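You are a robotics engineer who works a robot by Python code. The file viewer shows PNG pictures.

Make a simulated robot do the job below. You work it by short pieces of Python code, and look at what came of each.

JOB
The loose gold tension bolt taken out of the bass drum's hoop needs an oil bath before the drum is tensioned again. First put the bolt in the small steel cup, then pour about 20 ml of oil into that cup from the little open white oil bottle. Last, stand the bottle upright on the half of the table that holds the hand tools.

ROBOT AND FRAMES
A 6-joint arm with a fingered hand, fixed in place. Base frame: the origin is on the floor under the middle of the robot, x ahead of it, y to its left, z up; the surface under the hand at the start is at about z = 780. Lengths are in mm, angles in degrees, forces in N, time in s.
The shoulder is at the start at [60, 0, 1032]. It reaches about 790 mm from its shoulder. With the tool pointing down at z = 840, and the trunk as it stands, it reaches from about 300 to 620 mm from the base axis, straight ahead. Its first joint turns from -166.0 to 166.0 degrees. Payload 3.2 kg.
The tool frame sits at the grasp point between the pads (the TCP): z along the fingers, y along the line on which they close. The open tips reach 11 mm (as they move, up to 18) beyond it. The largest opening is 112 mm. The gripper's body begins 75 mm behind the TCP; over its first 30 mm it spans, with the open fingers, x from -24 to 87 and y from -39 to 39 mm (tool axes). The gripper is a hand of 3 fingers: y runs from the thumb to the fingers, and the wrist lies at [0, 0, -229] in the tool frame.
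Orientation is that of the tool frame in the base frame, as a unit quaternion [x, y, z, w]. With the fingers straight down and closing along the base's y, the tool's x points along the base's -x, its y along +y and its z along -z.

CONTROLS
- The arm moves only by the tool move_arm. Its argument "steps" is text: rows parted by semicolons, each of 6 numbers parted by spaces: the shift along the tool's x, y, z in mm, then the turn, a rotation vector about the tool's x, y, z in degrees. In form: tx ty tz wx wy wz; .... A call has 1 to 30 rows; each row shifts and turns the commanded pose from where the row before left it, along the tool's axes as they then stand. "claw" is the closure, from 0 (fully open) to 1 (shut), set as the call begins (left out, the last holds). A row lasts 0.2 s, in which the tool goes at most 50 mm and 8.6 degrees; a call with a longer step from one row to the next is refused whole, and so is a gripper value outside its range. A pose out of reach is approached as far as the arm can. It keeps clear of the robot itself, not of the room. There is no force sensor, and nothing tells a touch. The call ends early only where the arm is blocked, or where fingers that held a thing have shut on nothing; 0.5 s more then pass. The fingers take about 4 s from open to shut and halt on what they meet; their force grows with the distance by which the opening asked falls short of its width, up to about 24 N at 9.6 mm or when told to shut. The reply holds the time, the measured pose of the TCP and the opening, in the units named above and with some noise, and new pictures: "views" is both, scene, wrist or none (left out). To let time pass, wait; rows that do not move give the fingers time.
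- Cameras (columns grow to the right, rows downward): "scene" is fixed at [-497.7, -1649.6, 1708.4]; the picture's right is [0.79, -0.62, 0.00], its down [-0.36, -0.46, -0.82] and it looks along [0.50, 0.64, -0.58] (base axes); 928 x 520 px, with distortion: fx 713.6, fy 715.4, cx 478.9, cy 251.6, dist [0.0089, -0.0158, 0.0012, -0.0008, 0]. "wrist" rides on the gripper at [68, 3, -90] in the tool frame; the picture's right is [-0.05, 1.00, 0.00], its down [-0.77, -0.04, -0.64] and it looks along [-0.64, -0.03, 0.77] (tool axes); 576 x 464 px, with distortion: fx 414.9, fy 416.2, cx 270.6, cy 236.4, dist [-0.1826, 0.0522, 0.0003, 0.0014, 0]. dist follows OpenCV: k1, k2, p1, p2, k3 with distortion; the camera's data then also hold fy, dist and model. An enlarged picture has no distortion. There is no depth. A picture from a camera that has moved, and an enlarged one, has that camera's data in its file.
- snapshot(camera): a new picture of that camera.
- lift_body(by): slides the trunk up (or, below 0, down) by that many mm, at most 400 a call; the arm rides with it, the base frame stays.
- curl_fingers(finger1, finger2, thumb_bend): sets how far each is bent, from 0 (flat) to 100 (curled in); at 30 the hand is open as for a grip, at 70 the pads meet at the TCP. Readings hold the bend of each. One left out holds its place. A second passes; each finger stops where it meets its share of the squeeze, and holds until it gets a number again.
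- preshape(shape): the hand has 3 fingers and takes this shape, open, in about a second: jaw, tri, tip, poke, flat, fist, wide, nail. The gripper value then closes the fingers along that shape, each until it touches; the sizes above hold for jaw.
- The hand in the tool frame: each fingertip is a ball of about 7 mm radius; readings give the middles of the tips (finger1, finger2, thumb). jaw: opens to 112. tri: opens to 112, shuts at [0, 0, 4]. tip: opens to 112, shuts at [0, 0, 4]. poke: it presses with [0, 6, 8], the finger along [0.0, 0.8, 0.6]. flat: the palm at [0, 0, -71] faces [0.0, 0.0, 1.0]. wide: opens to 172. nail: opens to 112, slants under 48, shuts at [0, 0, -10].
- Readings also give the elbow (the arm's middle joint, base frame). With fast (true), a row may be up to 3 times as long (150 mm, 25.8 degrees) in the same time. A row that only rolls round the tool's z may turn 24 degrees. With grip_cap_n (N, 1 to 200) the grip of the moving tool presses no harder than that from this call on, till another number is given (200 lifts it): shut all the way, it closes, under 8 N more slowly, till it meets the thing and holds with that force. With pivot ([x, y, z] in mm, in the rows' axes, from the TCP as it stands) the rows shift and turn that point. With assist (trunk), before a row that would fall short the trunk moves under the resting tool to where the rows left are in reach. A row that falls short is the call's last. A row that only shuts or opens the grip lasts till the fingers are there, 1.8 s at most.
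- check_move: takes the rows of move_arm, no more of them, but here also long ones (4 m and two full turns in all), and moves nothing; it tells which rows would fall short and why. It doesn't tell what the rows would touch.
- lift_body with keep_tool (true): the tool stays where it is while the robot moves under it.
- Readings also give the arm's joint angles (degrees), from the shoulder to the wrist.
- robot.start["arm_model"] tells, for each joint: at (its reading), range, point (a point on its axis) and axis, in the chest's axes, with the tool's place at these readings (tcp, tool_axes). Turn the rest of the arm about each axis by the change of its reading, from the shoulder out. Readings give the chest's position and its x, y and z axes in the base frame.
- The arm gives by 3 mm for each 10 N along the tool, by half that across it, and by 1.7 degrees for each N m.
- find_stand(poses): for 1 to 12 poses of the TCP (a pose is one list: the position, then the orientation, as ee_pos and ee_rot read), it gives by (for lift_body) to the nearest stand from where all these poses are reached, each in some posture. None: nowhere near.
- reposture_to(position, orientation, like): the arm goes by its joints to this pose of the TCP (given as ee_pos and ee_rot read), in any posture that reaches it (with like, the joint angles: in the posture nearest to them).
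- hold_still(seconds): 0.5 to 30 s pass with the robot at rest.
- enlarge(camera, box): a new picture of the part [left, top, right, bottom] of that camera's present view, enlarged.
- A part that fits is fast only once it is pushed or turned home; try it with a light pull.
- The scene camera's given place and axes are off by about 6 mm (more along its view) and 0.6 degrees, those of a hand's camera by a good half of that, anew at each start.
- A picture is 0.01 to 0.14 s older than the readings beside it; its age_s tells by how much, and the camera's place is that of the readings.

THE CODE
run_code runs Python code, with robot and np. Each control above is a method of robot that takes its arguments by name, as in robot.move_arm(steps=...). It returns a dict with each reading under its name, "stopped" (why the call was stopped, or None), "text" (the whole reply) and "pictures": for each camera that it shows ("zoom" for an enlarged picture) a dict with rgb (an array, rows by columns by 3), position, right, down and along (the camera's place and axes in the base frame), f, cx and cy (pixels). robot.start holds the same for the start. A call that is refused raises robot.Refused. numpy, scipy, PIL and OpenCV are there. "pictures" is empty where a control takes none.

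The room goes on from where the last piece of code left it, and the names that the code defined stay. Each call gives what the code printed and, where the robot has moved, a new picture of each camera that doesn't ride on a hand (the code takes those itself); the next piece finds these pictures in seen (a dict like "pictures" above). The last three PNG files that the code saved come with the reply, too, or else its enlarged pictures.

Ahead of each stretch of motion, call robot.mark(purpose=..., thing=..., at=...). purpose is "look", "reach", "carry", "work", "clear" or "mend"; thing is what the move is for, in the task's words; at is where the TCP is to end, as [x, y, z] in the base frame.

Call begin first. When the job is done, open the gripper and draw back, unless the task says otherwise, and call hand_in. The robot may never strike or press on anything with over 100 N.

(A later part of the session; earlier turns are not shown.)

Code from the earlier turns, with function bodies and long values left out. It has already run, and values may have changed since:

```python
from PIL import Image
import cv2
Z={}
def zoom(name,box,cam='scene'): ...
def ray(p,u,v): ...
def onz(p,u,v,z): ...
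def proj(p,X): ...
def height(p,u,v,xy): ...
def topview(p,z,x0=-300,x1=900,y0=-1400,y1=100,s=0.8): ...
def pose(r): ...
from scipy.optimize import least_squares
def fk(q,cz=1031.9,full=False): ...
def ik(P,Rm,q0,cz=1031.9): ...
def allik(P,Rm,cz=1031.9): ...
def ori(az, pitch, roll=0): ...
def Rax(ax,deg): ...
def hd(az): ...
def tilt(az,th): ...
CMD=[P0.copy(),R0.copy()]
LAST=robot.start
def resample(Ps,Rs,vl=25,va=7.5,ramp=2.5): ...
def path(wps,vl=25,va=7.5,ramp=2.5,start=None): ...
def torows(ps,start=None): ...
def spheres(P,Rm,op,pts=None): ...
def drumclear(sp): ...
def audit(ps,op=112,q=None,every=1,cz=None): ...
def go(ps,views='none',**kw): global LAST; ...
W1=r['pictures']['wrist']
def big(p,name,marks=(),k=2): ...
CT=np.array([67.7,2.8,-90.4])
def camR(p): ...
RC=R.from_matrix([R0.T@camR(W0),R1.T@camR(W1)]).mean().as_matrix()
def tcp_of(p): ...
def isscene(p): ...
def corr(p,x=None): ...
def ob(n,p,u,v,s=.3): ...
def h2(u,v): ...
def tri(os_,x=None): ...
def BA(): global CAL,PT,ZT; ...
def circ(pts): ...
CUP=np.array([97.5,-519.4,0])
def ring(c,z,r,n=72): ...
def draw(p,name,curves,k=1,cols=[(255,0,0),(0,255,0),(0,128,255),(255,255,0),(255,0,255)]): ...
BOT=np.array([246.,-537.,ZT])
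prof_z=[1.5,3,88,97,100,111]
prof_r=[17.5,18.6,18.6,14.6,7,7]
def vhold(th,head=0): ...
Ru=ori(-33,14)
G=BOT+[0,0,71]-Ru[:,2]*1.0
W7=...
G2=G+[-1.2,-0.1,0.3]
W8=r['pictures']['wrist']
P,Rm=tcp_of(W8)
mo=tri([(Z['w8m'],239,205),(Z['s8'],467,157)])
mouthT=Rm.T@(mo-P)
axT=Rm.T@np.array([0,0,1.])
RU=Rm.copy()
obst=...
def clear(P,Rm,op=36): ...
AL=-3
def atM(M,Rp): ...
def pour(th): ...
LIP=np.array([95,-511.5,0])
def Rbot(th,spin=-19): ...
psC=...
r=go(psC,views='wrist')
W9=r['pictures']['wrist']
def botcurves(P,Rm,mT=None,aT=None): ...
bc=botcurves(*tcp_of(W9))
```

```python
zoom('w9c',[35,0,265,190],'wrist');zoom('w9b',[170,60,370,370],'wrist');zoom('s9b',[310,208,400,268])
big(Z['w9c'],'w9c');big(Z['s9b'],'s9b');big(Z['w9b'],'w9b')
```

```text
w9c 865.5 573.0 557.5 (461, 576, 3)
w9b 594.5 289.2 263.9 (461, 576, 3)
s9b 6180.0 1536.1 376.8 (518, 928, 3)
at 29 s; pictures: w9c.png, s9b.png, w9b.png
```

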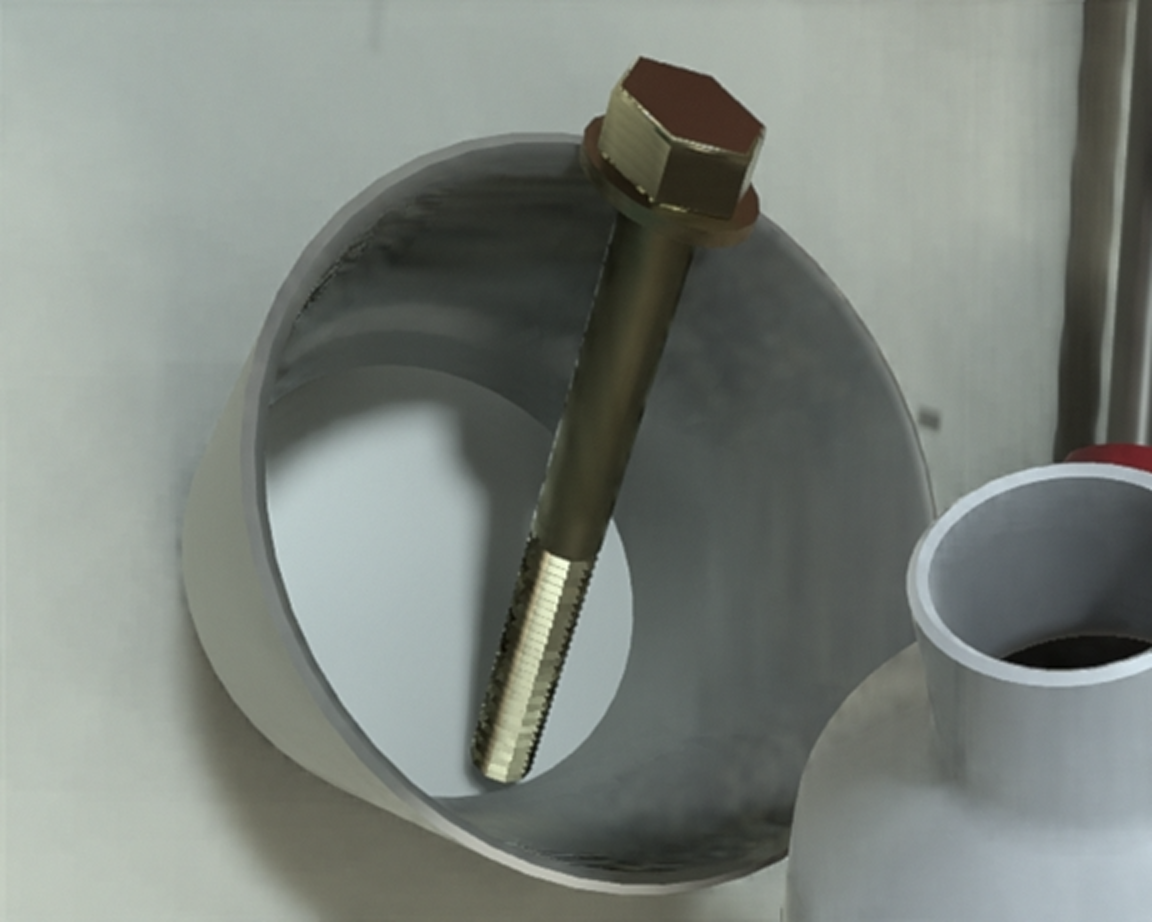

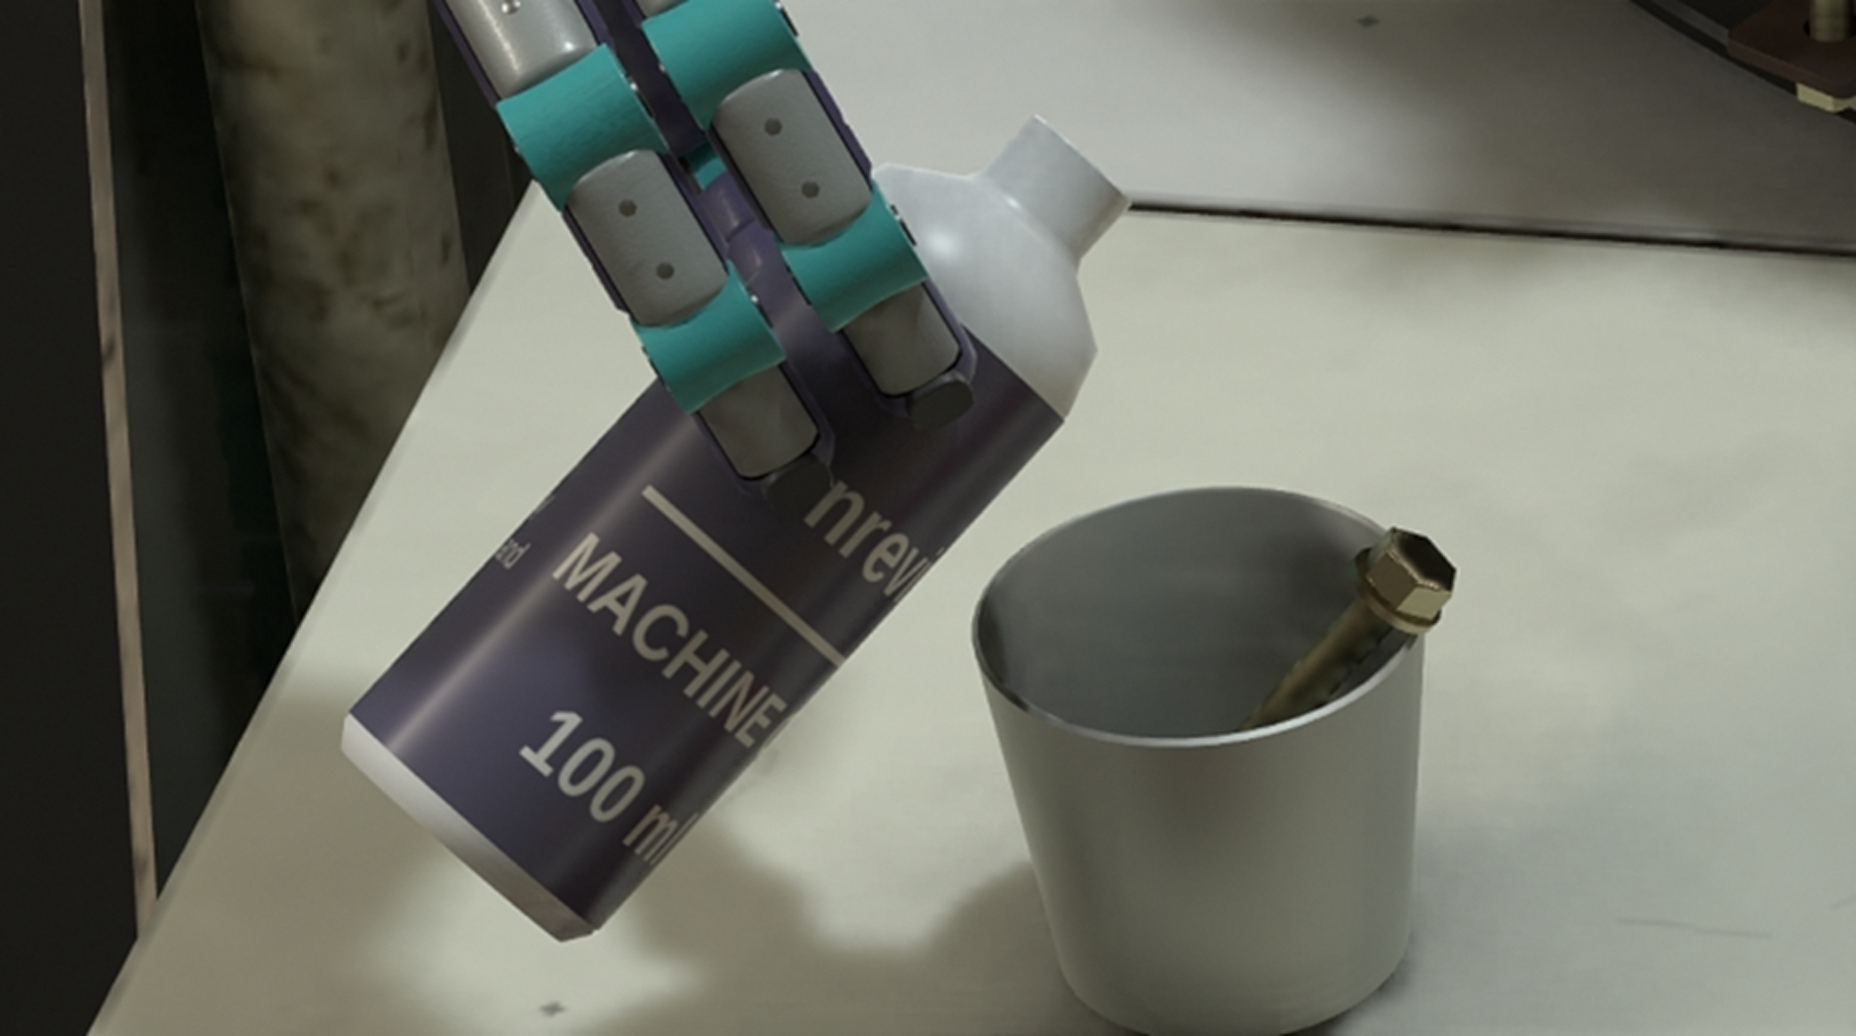

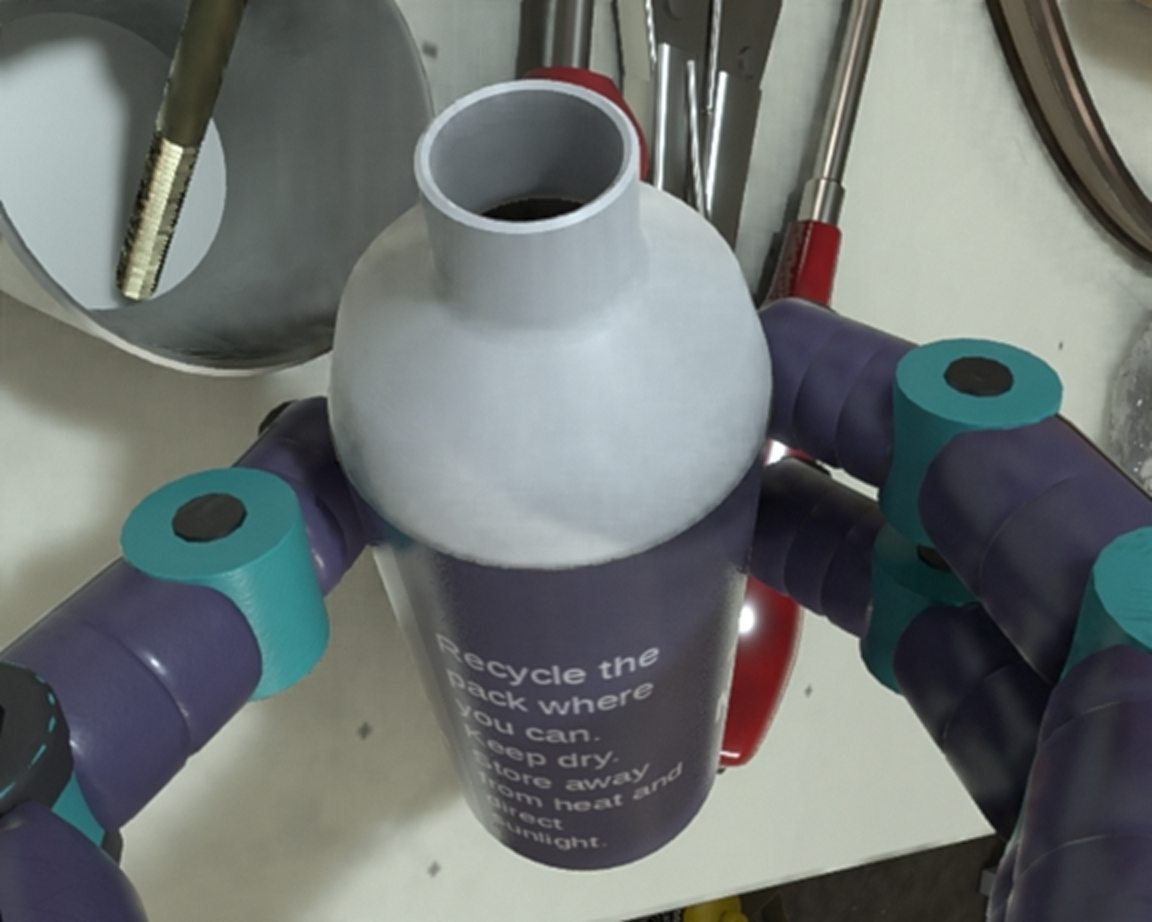

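```python
H=lambda L:[h2(*a) for a in L]
CV=[('w9c','ro',H([(530,132),(400,166),(300,257),(243,400),(240,480),(640,895),(760,873),(900,386),(820,266)])),
 ('w9c','ri',H([(254,470),(530,141),(310,650),(640,885),(400,178)])),
 ('w9c','rb',H([(390,365),(300,385),(500,392),(550,430),(633,610),(622,545),(600,722),(450,797),(550,770)])),
 ('w9c','ob',H([(183,550),(205,650),(270,742)])),
 ('w4c2','ro',[(98,250),(459,255),(280,86),(280,434),(150,133),(410,140),(400,383)]),
 ('w4c2','rb',[(183,155),(403,160),(292,268),(372,232),(212,230)]),
 ('w4c2','ob',[(296,29)]),
 ('s9b','ro',H([(972,628),(1235,486),(1165,747),(1060,531),(1330,507),(1030,713),(1330,713)])),
 ('cup','ro',[(306,194),(616,174),(487,96),(438,274)]),
 ('cup','ob',[(470,476),(400,462),(560,455)]),
 ('w1cup','ro',[(145,303),(439,285),(303,194),(280,398)])]
def cupres(x):
    cx,cy,zr,ro,ri,rb,zb,rob=x[:8];off={'w9c':x[8:11],'w4c2':x[11:14],'w1cup':x[14:17],'s9b':x[17:20],'cup':x[17:20]};r=[x[8:]/1.0]
    for v,k,pts in CV:
        z,rad={'ro':(zr,ro),'ri':(zr,ri),'rb':(zb,rb),'ob':(ZT,rob)}[k];p=corr(Z[v]);p['position']=p['position']+off[v]
        r.append([(np.linalg.norm(onz(p,*a,z)[:2]-[cx,cy])-rad)/.15 for a in pts])
    return np.concatenate(r)
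f=least_squares(cupres,np.r_[97.4,-519.2,829.8,27.8,26.8,20.5,783,21.5,np.zeros(12)]);print(f.cost,f.x)
cx,cy,ZR,RO,RI,RB,ZB,_=f.x[:8];CUP=np.array([cx,cy,0])
def rin(z):return RB+(RI-RB)*(z-ZB)/(ZR-ZB)
def vol(d):r2=rin(ZB+d);return np.pi*d*(RB**2+RB*r2+r2**2)/3e3
print([(d,round(vol(d),1)) for d in(4,6,8,10,12,13,14,15,16,18)])
m9=tri([(Z['w9b'],*h2(527,157)),(Z['s9b'],*h2(1084,159))])
o,d=ray(corr(Z['s9b']),*h2(474,821));ts=np.linspace(1400,1700,3001);X=o+np.outer(ts,d)
o2,d2=ray(corr(Z['w9b']),*h2(588,760));b9=X[np.argmin(np.linalg.norm(np.cross(X-o2,d2),axis=1))]
a=(m9-b9)/np.linalg.norm(m9-b9);P,Rm=tcp_of(W9)
print(m9,b9,np.linalg.norm(m9-b9),'tilt',np.degrees(np.arccos(a[2])),Rm.T@a,axT,Rm.T@(m9-P),mouthT)
```

```text
76.18315311394927 [  96.03 -520.22  830.82   27.87   27.06   20.45  781.98   22.02    1.33   -0.45   -0.03   -1.2    -0.18    2.94   -0.2    -0.05    0.4     0.06
    0.68    0.03]
[(4, np.float64(5.4)), (6, np.float64(8.2)), (8, np.float64(11.1)), (10, np.float64(14.0)), (12, np.float64(17.0)), (13, np.float64(18.6)), (14, np.float64(20.1)), (15, np.float64(21.7)), (16, np.float64(23.3)), (18, np.float64(26.6))]
[  91.49 -509.93  894.22] [   1.23 -510.68  836.07] 107.37220722289523 tilt 57.211845968283725 [ 0.95  0.   -0.31] [ 0.97 -0.   -0.24] [ 39.14  -2.19 -11.89] [38.73 -2.07 -8.93]
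at 29 s; pictures: none, as the robot has not moved
```

```python
axT0=axT.copy();mouthT0=mouthT.copy();RU0=RU.copy()
def setaxis(aT,mT):
    global axT,mouthT,RU
    axT=aT/np.linalg.norm(aT);mouthT=mT;w=RU0@axT;c=np.cross(w,[0,0,1]);RU=Rax(c,np.degrees(np.arcsin(np.linalg.norm(c))))@RU0
setaxis(Rm.T@a,Rm.T@(m9-P))
LIP=np.array([95,-512.5,0])
def Rbot(th,spin=-18): return tilt(AL,th)@Rax([0,0,1],spin)@RU
def look(n):
    zoom('wc'+n,[35,0,315,224],'wrist');big(Z['wc'+n],'wc'+n)
    zoom('sb'+n,[310,208,400,268]);draw(corr(Z['sb'+n]),'sb'+n,botcurves(*tcp_of(Z['wc'+n])))
    P,Rm=tcp_of(Z['wc'+n]);print('tilt',np.degrees(np.arccos((Rm@axT)[2])),'mouth',P+Rm@mouthT)
robot.mark(purpose='work',thing='white oil bottle',at=pour(80)[0].tolist())
r=go(path([pour(64),pour(70)],vl=10,va=2.5,ramp=1.5),grip_cap_n=18);look('70')
```

```text
t 31.3 stop None pos [  53.6 -510.5  865.3] err [0.24 0.64 0.21] [ 0.01 -0.04  0.05] open 33.3 q [86.8, 37.2, 0.0, 117.0, 32.2, -23.9, 0.3] cz 1031.9
wc70 749.9 487.3 483.0 (461, 576, 3)
sb70 6180.0 1536.1 376.8 (518, 928, 3)
tilt 70.0519673689674 mouth [  91.03 -512.73  875.79]
at 32 s; pictures: scene, wc70.png, sb70.png
```

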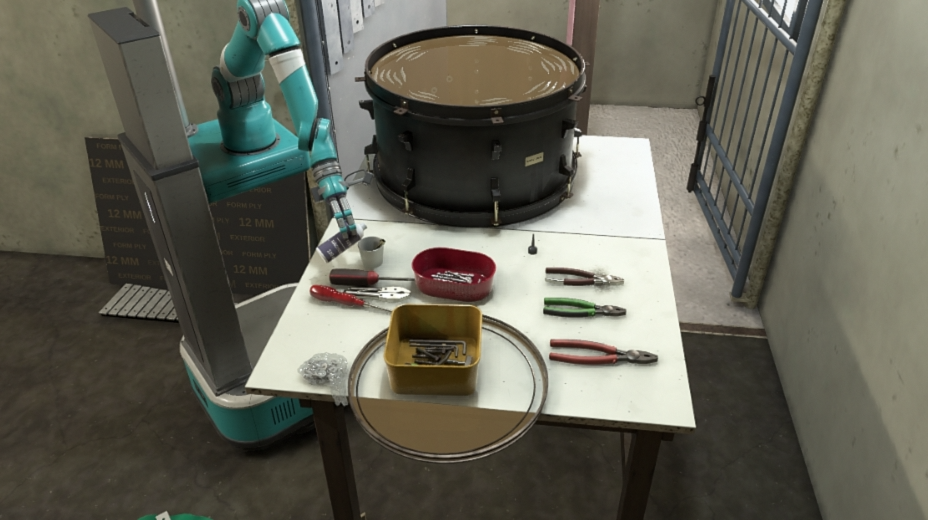

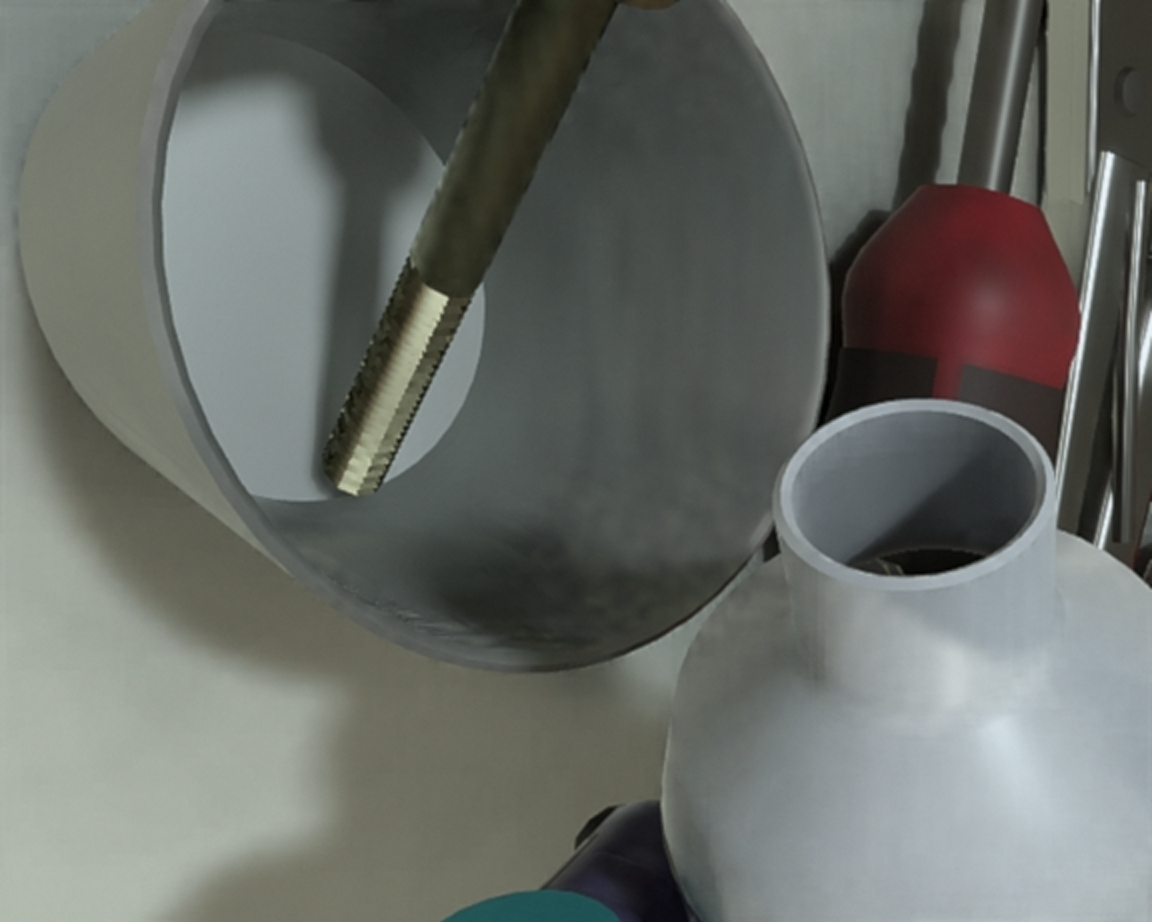

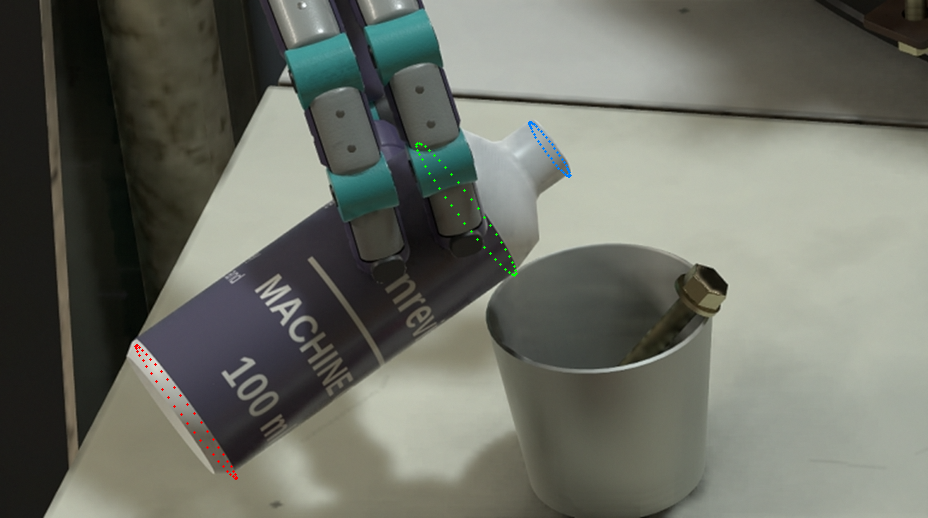

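```python
zoom('neck',[205,70,305,150],'wrist');big(Z['neck'],'neck')
print([(h,vhold(70,h)) for h in(0,-1,-2,-3,-4)])
def camat(P,Rp):
    cam=dict(W1);cam['position']=P+Rp@CT;cam['right'],cam['down'],cam['along']=(Rp@RC).T;return corr(cam)
for th in(70,74,78,82):
    cam=camat(*pour(th));print(th,proj(cam,ring(CUP,ZB+14,22.3,9))[:8].round().tolist(),ik(*pour(th),LAST['joint angles'])[0],clear(*pour(th)))
```

```text
neck 2248.8 376.8 931.7 (461, 576, 3)
[(0, np.float64(88.570625)), (-1, np.float64(86.56700000000001)), (-2, np.float64(84.54350000000001)), (-3, np.float64(82.4205)), (-4, np.float64(80.187375))]
70 [[75.0, 1.0], [47.0, 45.0], [60.0, 98.0], [100.0, 123.0], [142.0, 112.0], [165.0, 74.0], [158.0, 28.0], [123.0, -4.0]] [ 86.74  37.45   0.   116.68  32.17 -23.97   0.41] {'rim': (16, 12), 'bolt': (37, 54), 'sd': (12, 57), 'bowl': (116, 121)}
74 [[78.0, -16.0], [47.0, 30.0], [59.0, 87.0], [100.0, 114.0], [144.0, 103.0], [168.0, 63.0], [163.0, 15.0], [128.0, -20.0]] [ 84.98  38.56   0.   116.28  41.81 -26.76  -8.6 ] {'rim': (12, 11), 'bolt': (32, 56), 'sd': (12, 54), 'bowl': (115, 119)}
78 [[83.0, -32.0], [49.0, 17.0], [60.0, 77.0], [102.0, 107.0], [147.0, 95.0], [173.0, 54.0], [170.0, 3.0], [135.0, -35.0]] [ 83.22  39.88   0.   115.75  49.81 -30.05 -15.63] {'rim': (7, 10), 'bolt': (27, 57), 'sd': (12, 50), 'bowl': (114, 117)}
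82 [[82.0, -47.0], [46.0, 4.0], [56.0, 66.0], [98.0, 96.0], [143.0, 85.0], [171.0, 44.0], [170.0, -9.0], [136.0, -48.0]] [ 81.48  40.42   0.   115.18  57.47 -33.02 -22.62] {'rim': (7, 11), 'bolt': (26, 57), 'sd': (18, 50), 'bowl': (114, 116)}
at 32 s; pictures: neck.png
```

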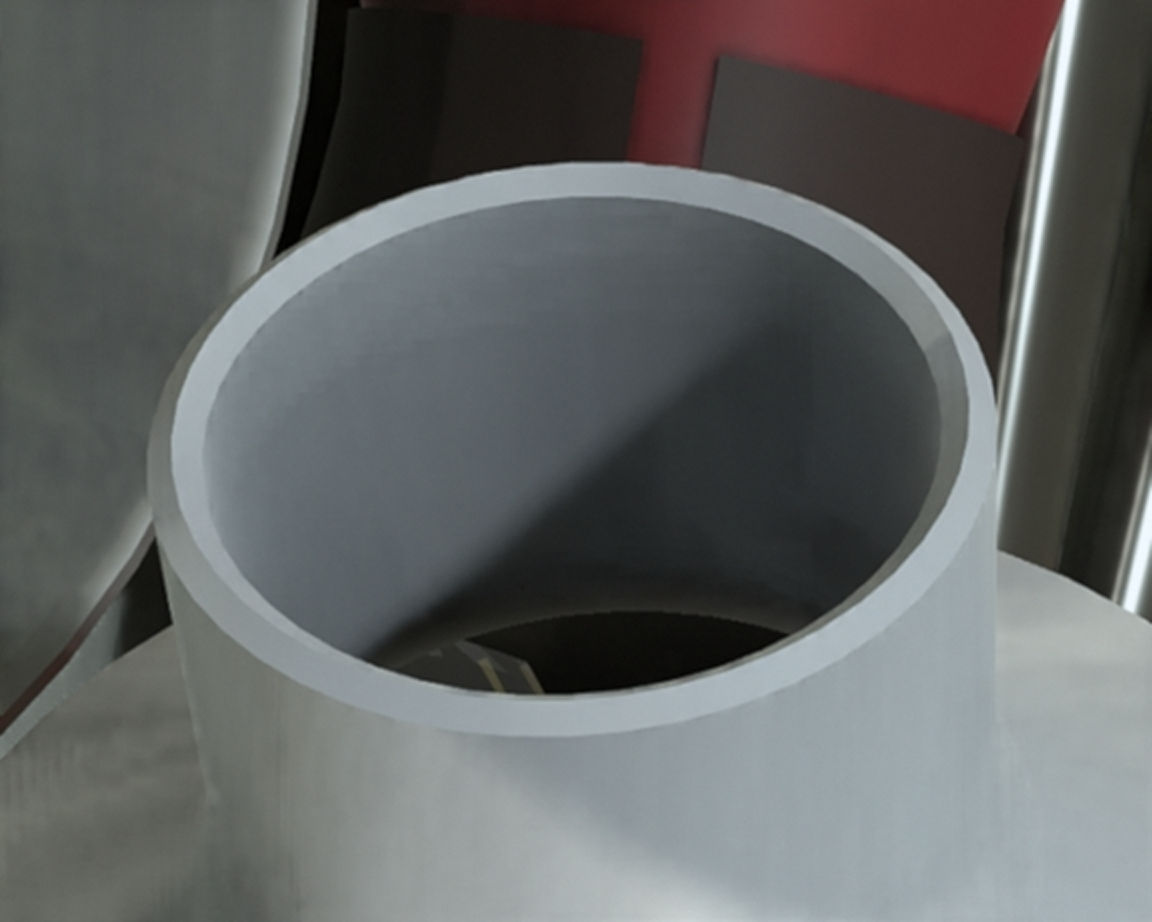

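```python
LIP=np.array([96,-512.5,0])
def pour(th):
    t=np.radians(th);zm=max(820+111*np.cos(t)+20*np.sin(t),840+23*np.cos(t)+20*np.sin(t))
    return atM(LIP-7*np.cos(t)*hd(AL)+[0,0,zm],Rbot(th))
r=go(path([pour(74),pour(77.5)],vl=6,va=1.2,ramp=1.5),views='wrist');Wa=r['pictures']['wrist'];big(Wa,'wa');look('77')
```

```text
t 33.7 stop None pos [  52.8 -509.3  858.1] err [-1.26  1.82  0.04] [ 0.2  -0.03 -0.04] open 33.3 q [83.4, 39.5, 0.0, 116.1, 49.0, -29.5, -15.0] cz 1031.9
wc77 749.9 487.3 483.0 (461, 576, 3)
sb77 6180.0 1536.1 376.8 (518, 928, 3)
tilt 77.52009673903636 mouth [  93.15 -513.26  863.4 ]
at 35 s; pictures: scene, wa.png, wc77.png, sb77.png
```

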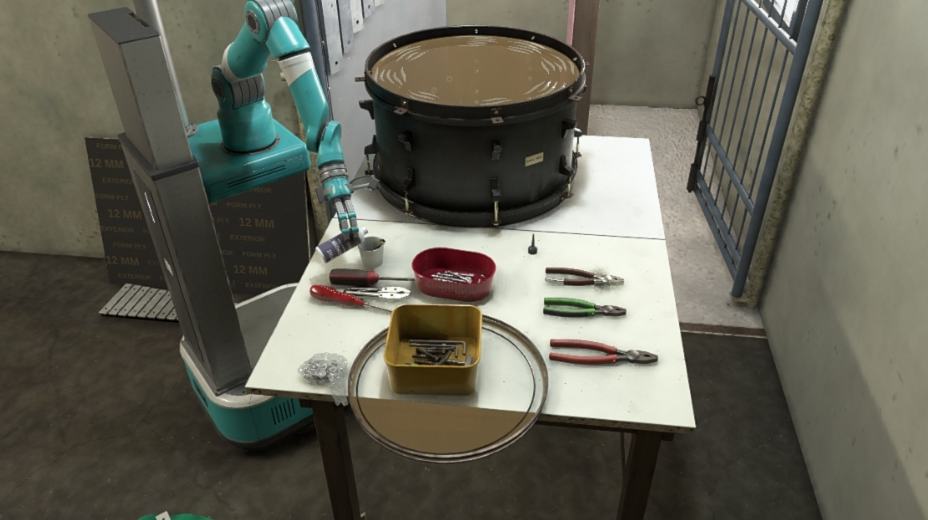

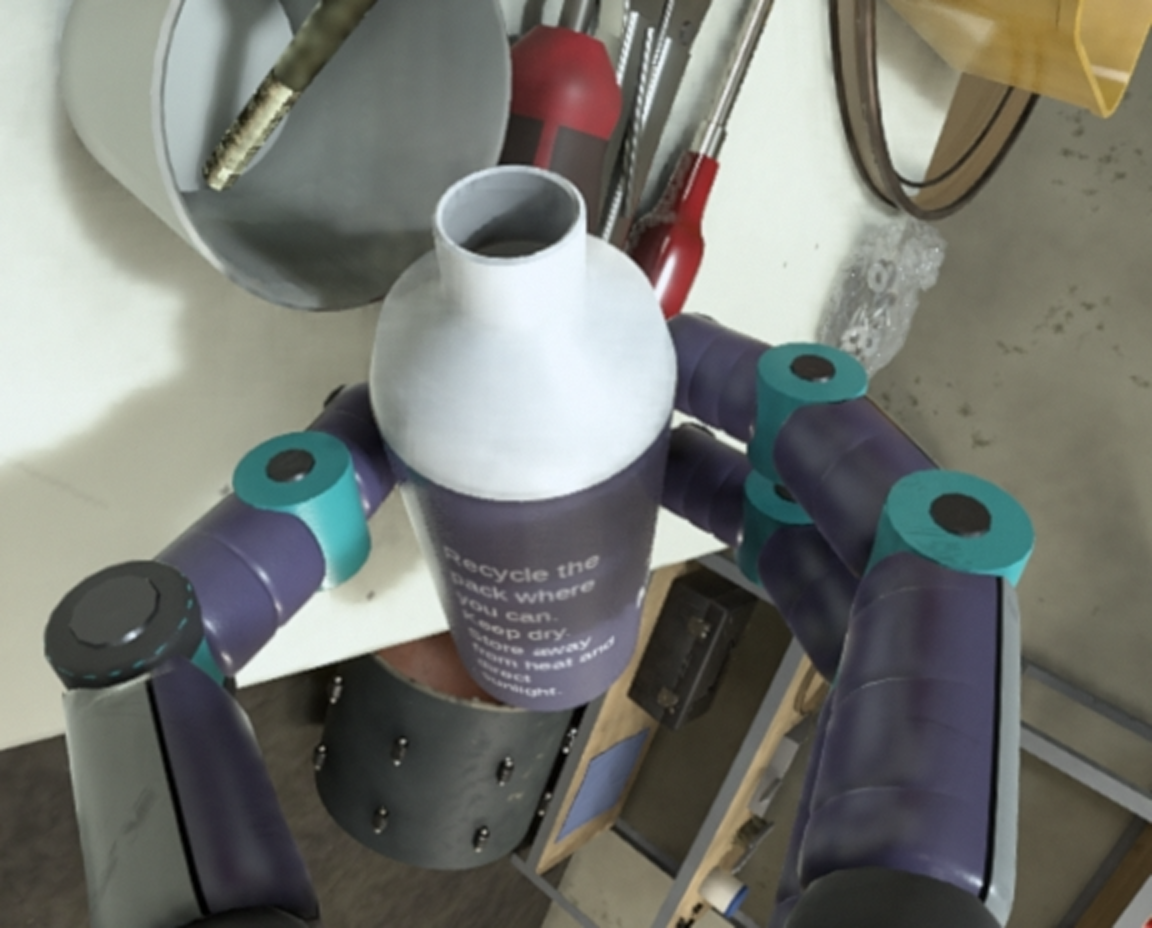

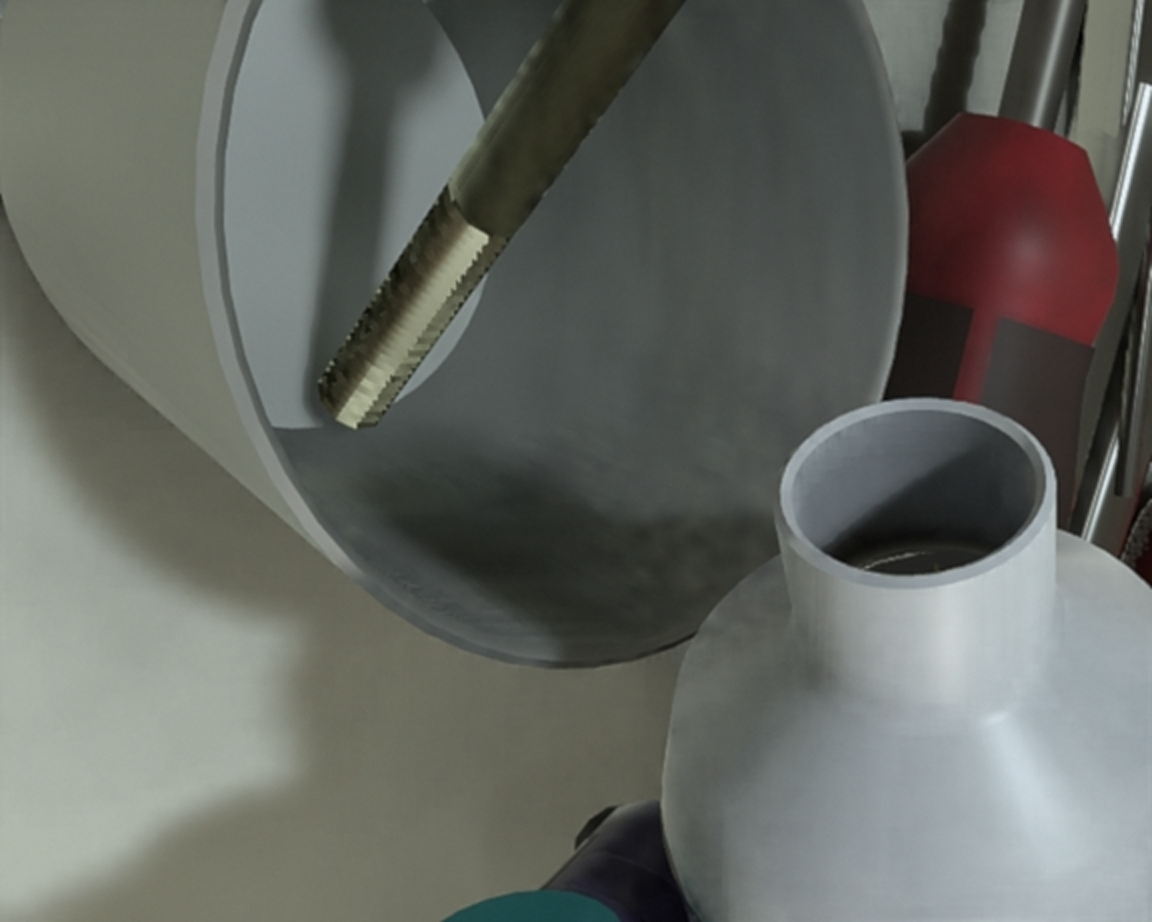

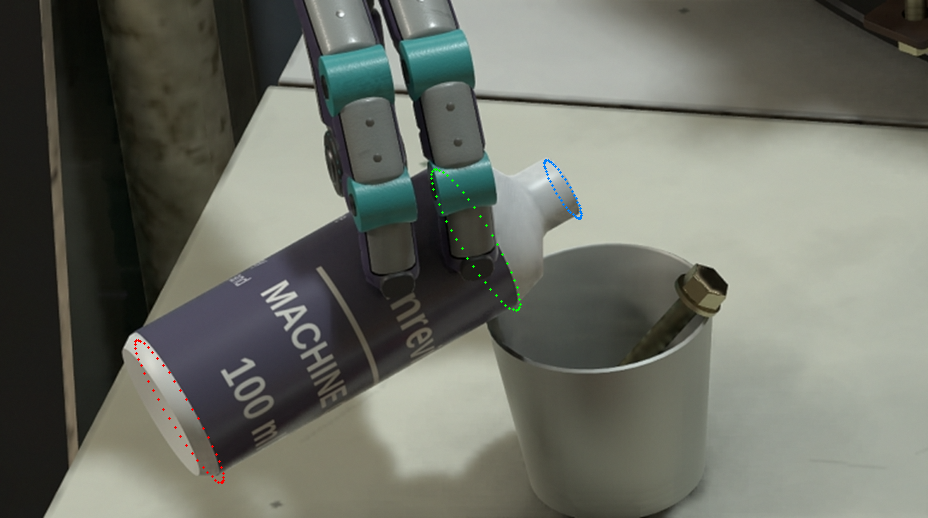

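```python
zoom('neck2',[205,70,305,150],'wrist')
im=cv2.resize(Z['neck2']['rgb'],None,fx=2,fy=2,interpolation=cv2.INTER_CUBIC);Image.fromarray((255*(im/255.)**.6).astype(np.uint8)).save('neck.png')
def hit(p,u,v):
    P,Rm=tcp_of(p);M=P+Rm@mouthT;a=Rm@axT;o,d=ray(corr(p),u,v);X=o+np.outer(np.arange(60,160,.1),d)
    h=(X-M)@a+111;rr=np.linalg.norm(X-M-np.outer(h-111,a),axis=1);k=np.where((h<108)&(rr>np.interp(h,prof_z,prof_r)))[0][0]
    th=np.degrees(np.arccos(a[2]));head=X[k,2]-(M[2]-7*np.sin(np.radians(th)));return h[k],rr[k],head,vhold(th,head)
print(hit(Z['neck'],*h2(530,665)),hit(Z['neck'],*h2(545,692)),hit(Z['neck'],*h2(640,611)))
```

```text
neck2 2248.8 376.8 931.7 (461, 576, 3)
(np.float64(87.38822930419832), np.float64(18.65953077983247), np.float64(-14.889955324761331), np.float64(50.4185)) (np.float64(86.47084627862694), np.float64(18.6116176821579), np.float64(-14.983302663384052), np.float64(50.126)) (np.float64(89.51931818538262), np.float64(17.935371521574112), np.float64(-11.78148500941154), np.float64(59.71175))
at 35 s; pictures: neck2.png, neck.png
```

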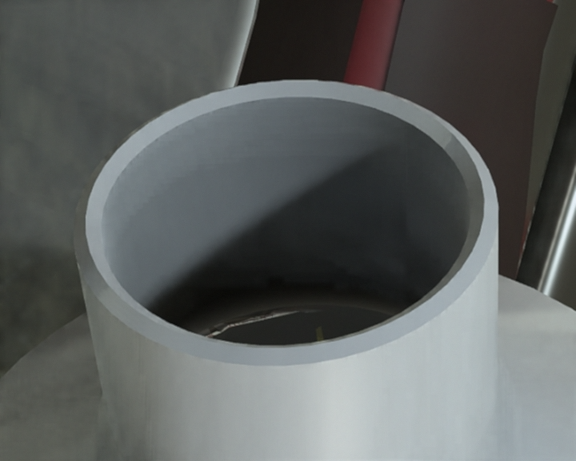

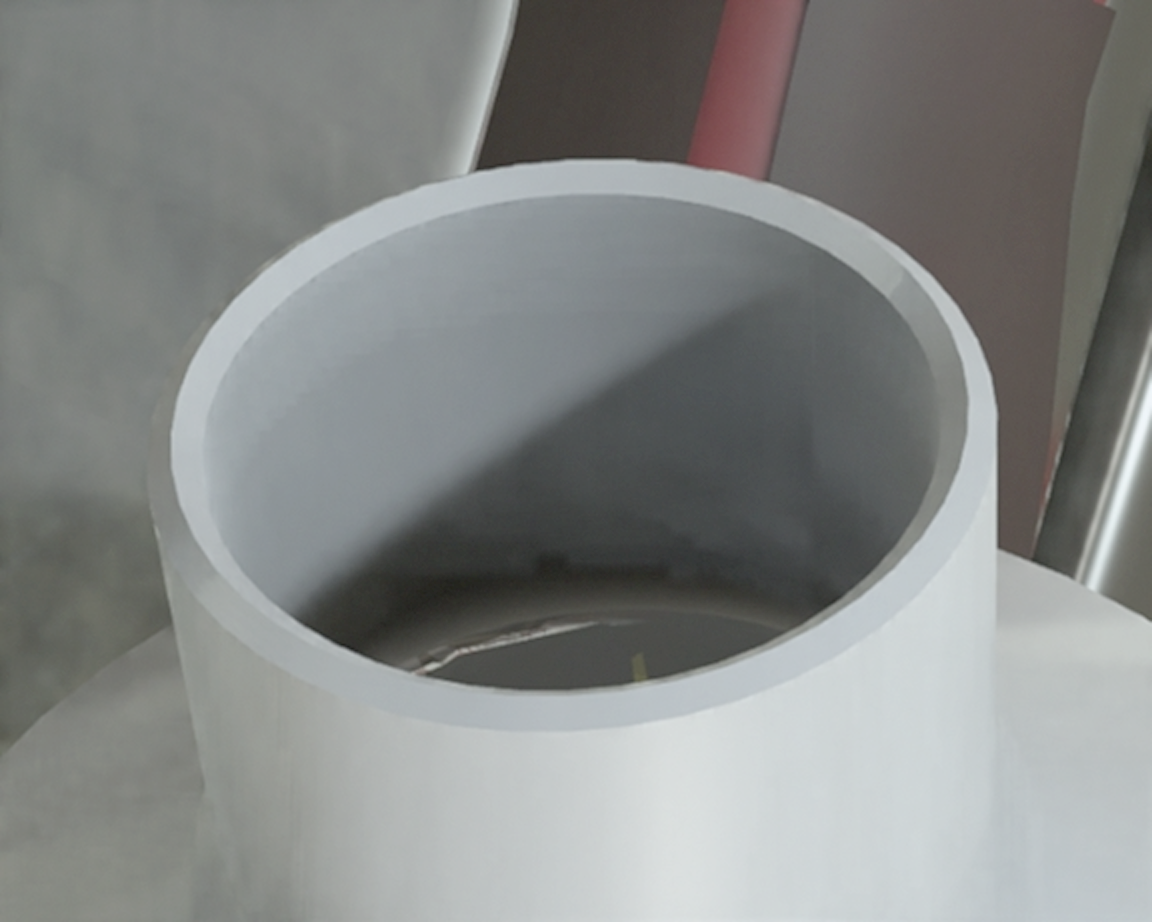

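```python
r=go(path([pour(80),pour(82.5)],vl=6,va=1.0,ramp=1.5),views='wrist');Wb=r['pictures']['wrist'];big(Wb,'wa');look('82')
```

```text
t 36.3 stop None pos [  55.2 -510.2  858.5] err [ 0.95  0.93 -1.44] [0.12 0.16 0.09] open 33.3 q [81.1, 40.2, 0.0, 115.3, 58.6, -33.2, -23.6] cz 1031.9
wc82 749.9 487.3 483.0 (461, 576, 3)
sb82 6180.0 1536.1 376.8 (518, 928, 3)
tilt 82.3256973110302 mouth [  94.78 -512.09  862.08]
at 37 s; pictures: scene, wa.png, wc82.png, sb82.png
```

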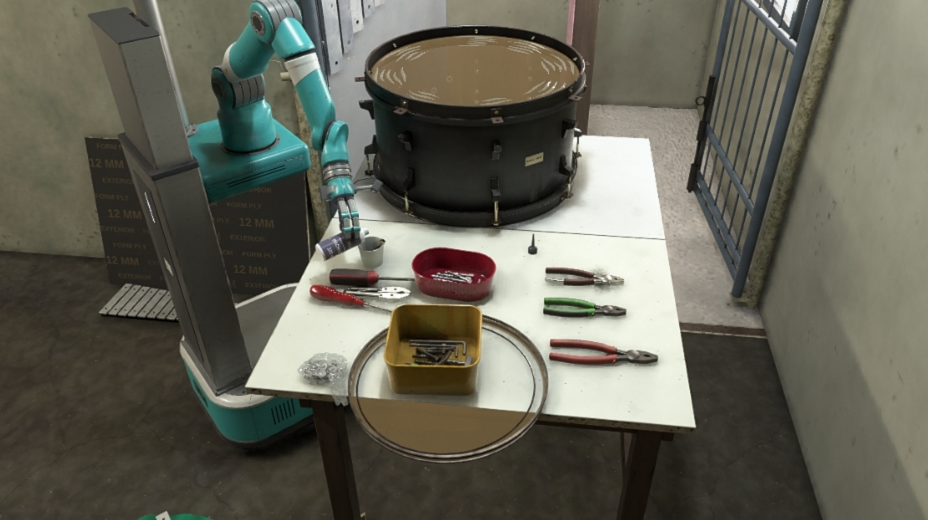

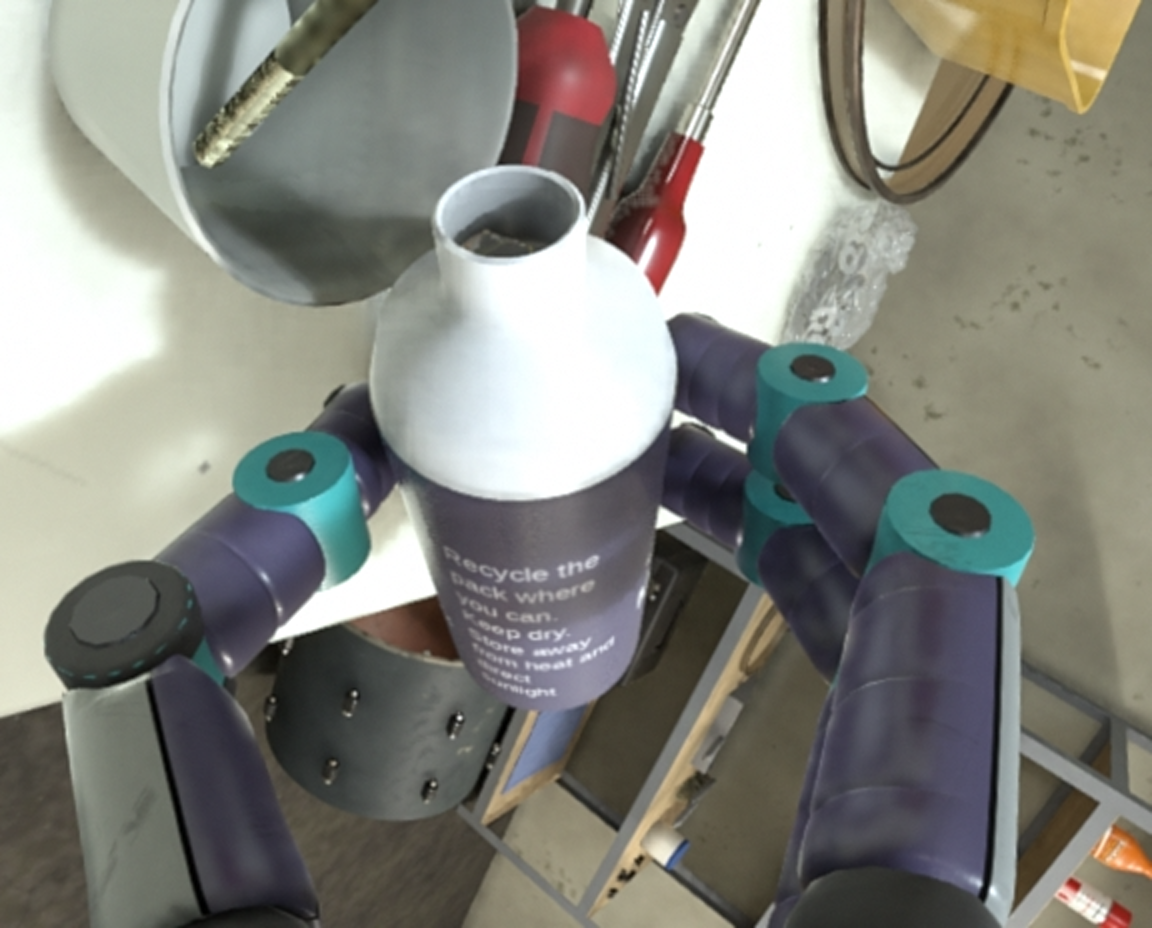

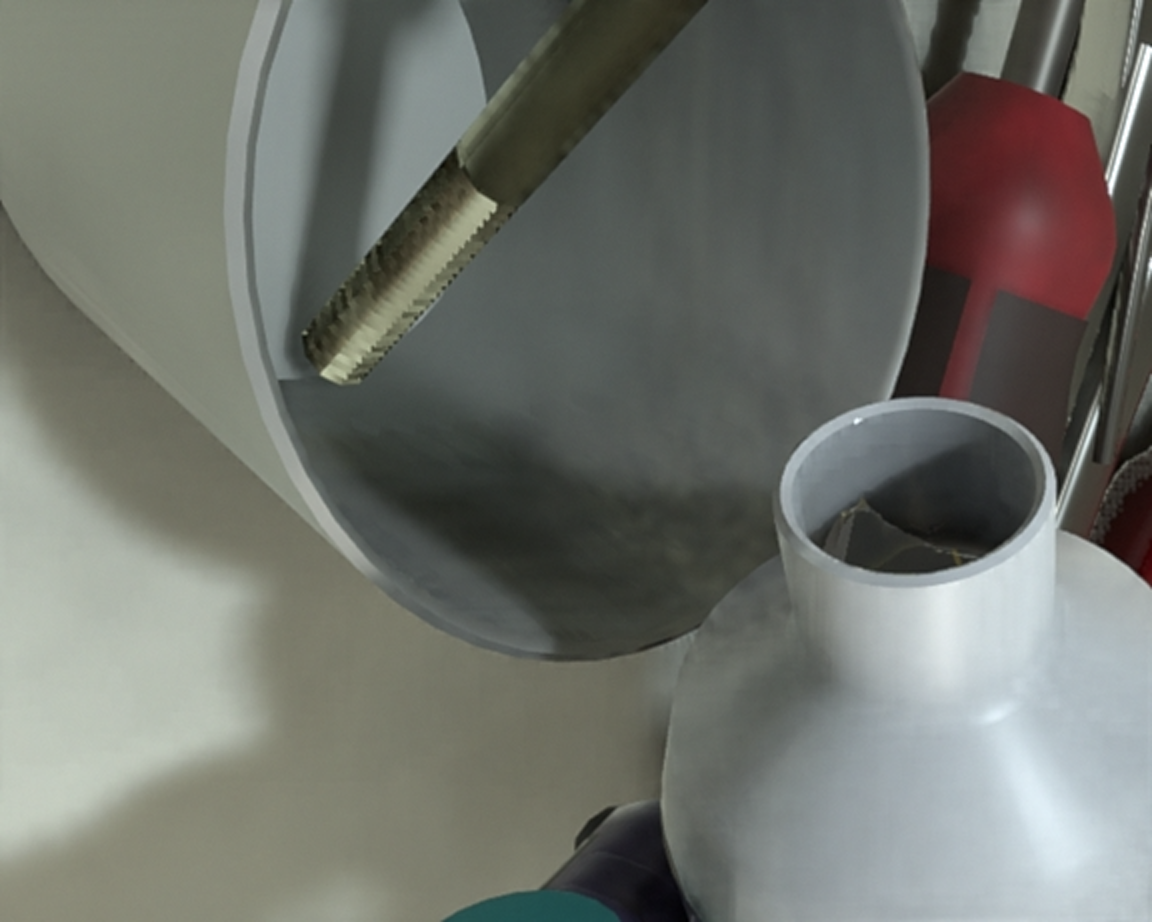

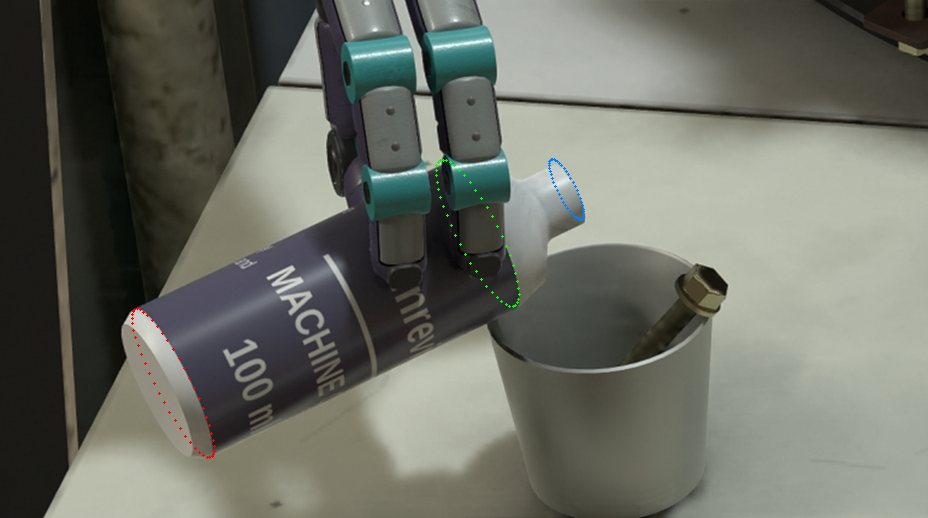

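```python
LIP=np.array([97,-513,0])
def Rbot(th,spin=-16): return tilt(AL,th)@Rax([0,0,1],spin)@RU
r=go(path([pour(84.5),pour(86.5)],vl=6,va=0.9,ramp=1.5),views='wrist');Wc=r['pictures']['wrist'];big(Wc,'wa');look('86')
```

```text
t 38.6 stop None pos [  56.2 -511.3  861.2] err [ 0.57  0.44 -0.1 ] [ 0.05 -0.05  0.37] open 33.3 q [79.5, 40.5, 0.0, 113.3, 69.1, -34.0, -35.2] cz 1031.9
wc86 749.9 487.3 483.0 (461, 576, 3)
sb86 6180.0 1536.1 376.8 (518, 928, 3)
tilt 86.34675400407929 mouth [  95.95 -513.61  859.74]
at 42 s; pictures: scene, wa.png, wc86.png, sb86.png
```

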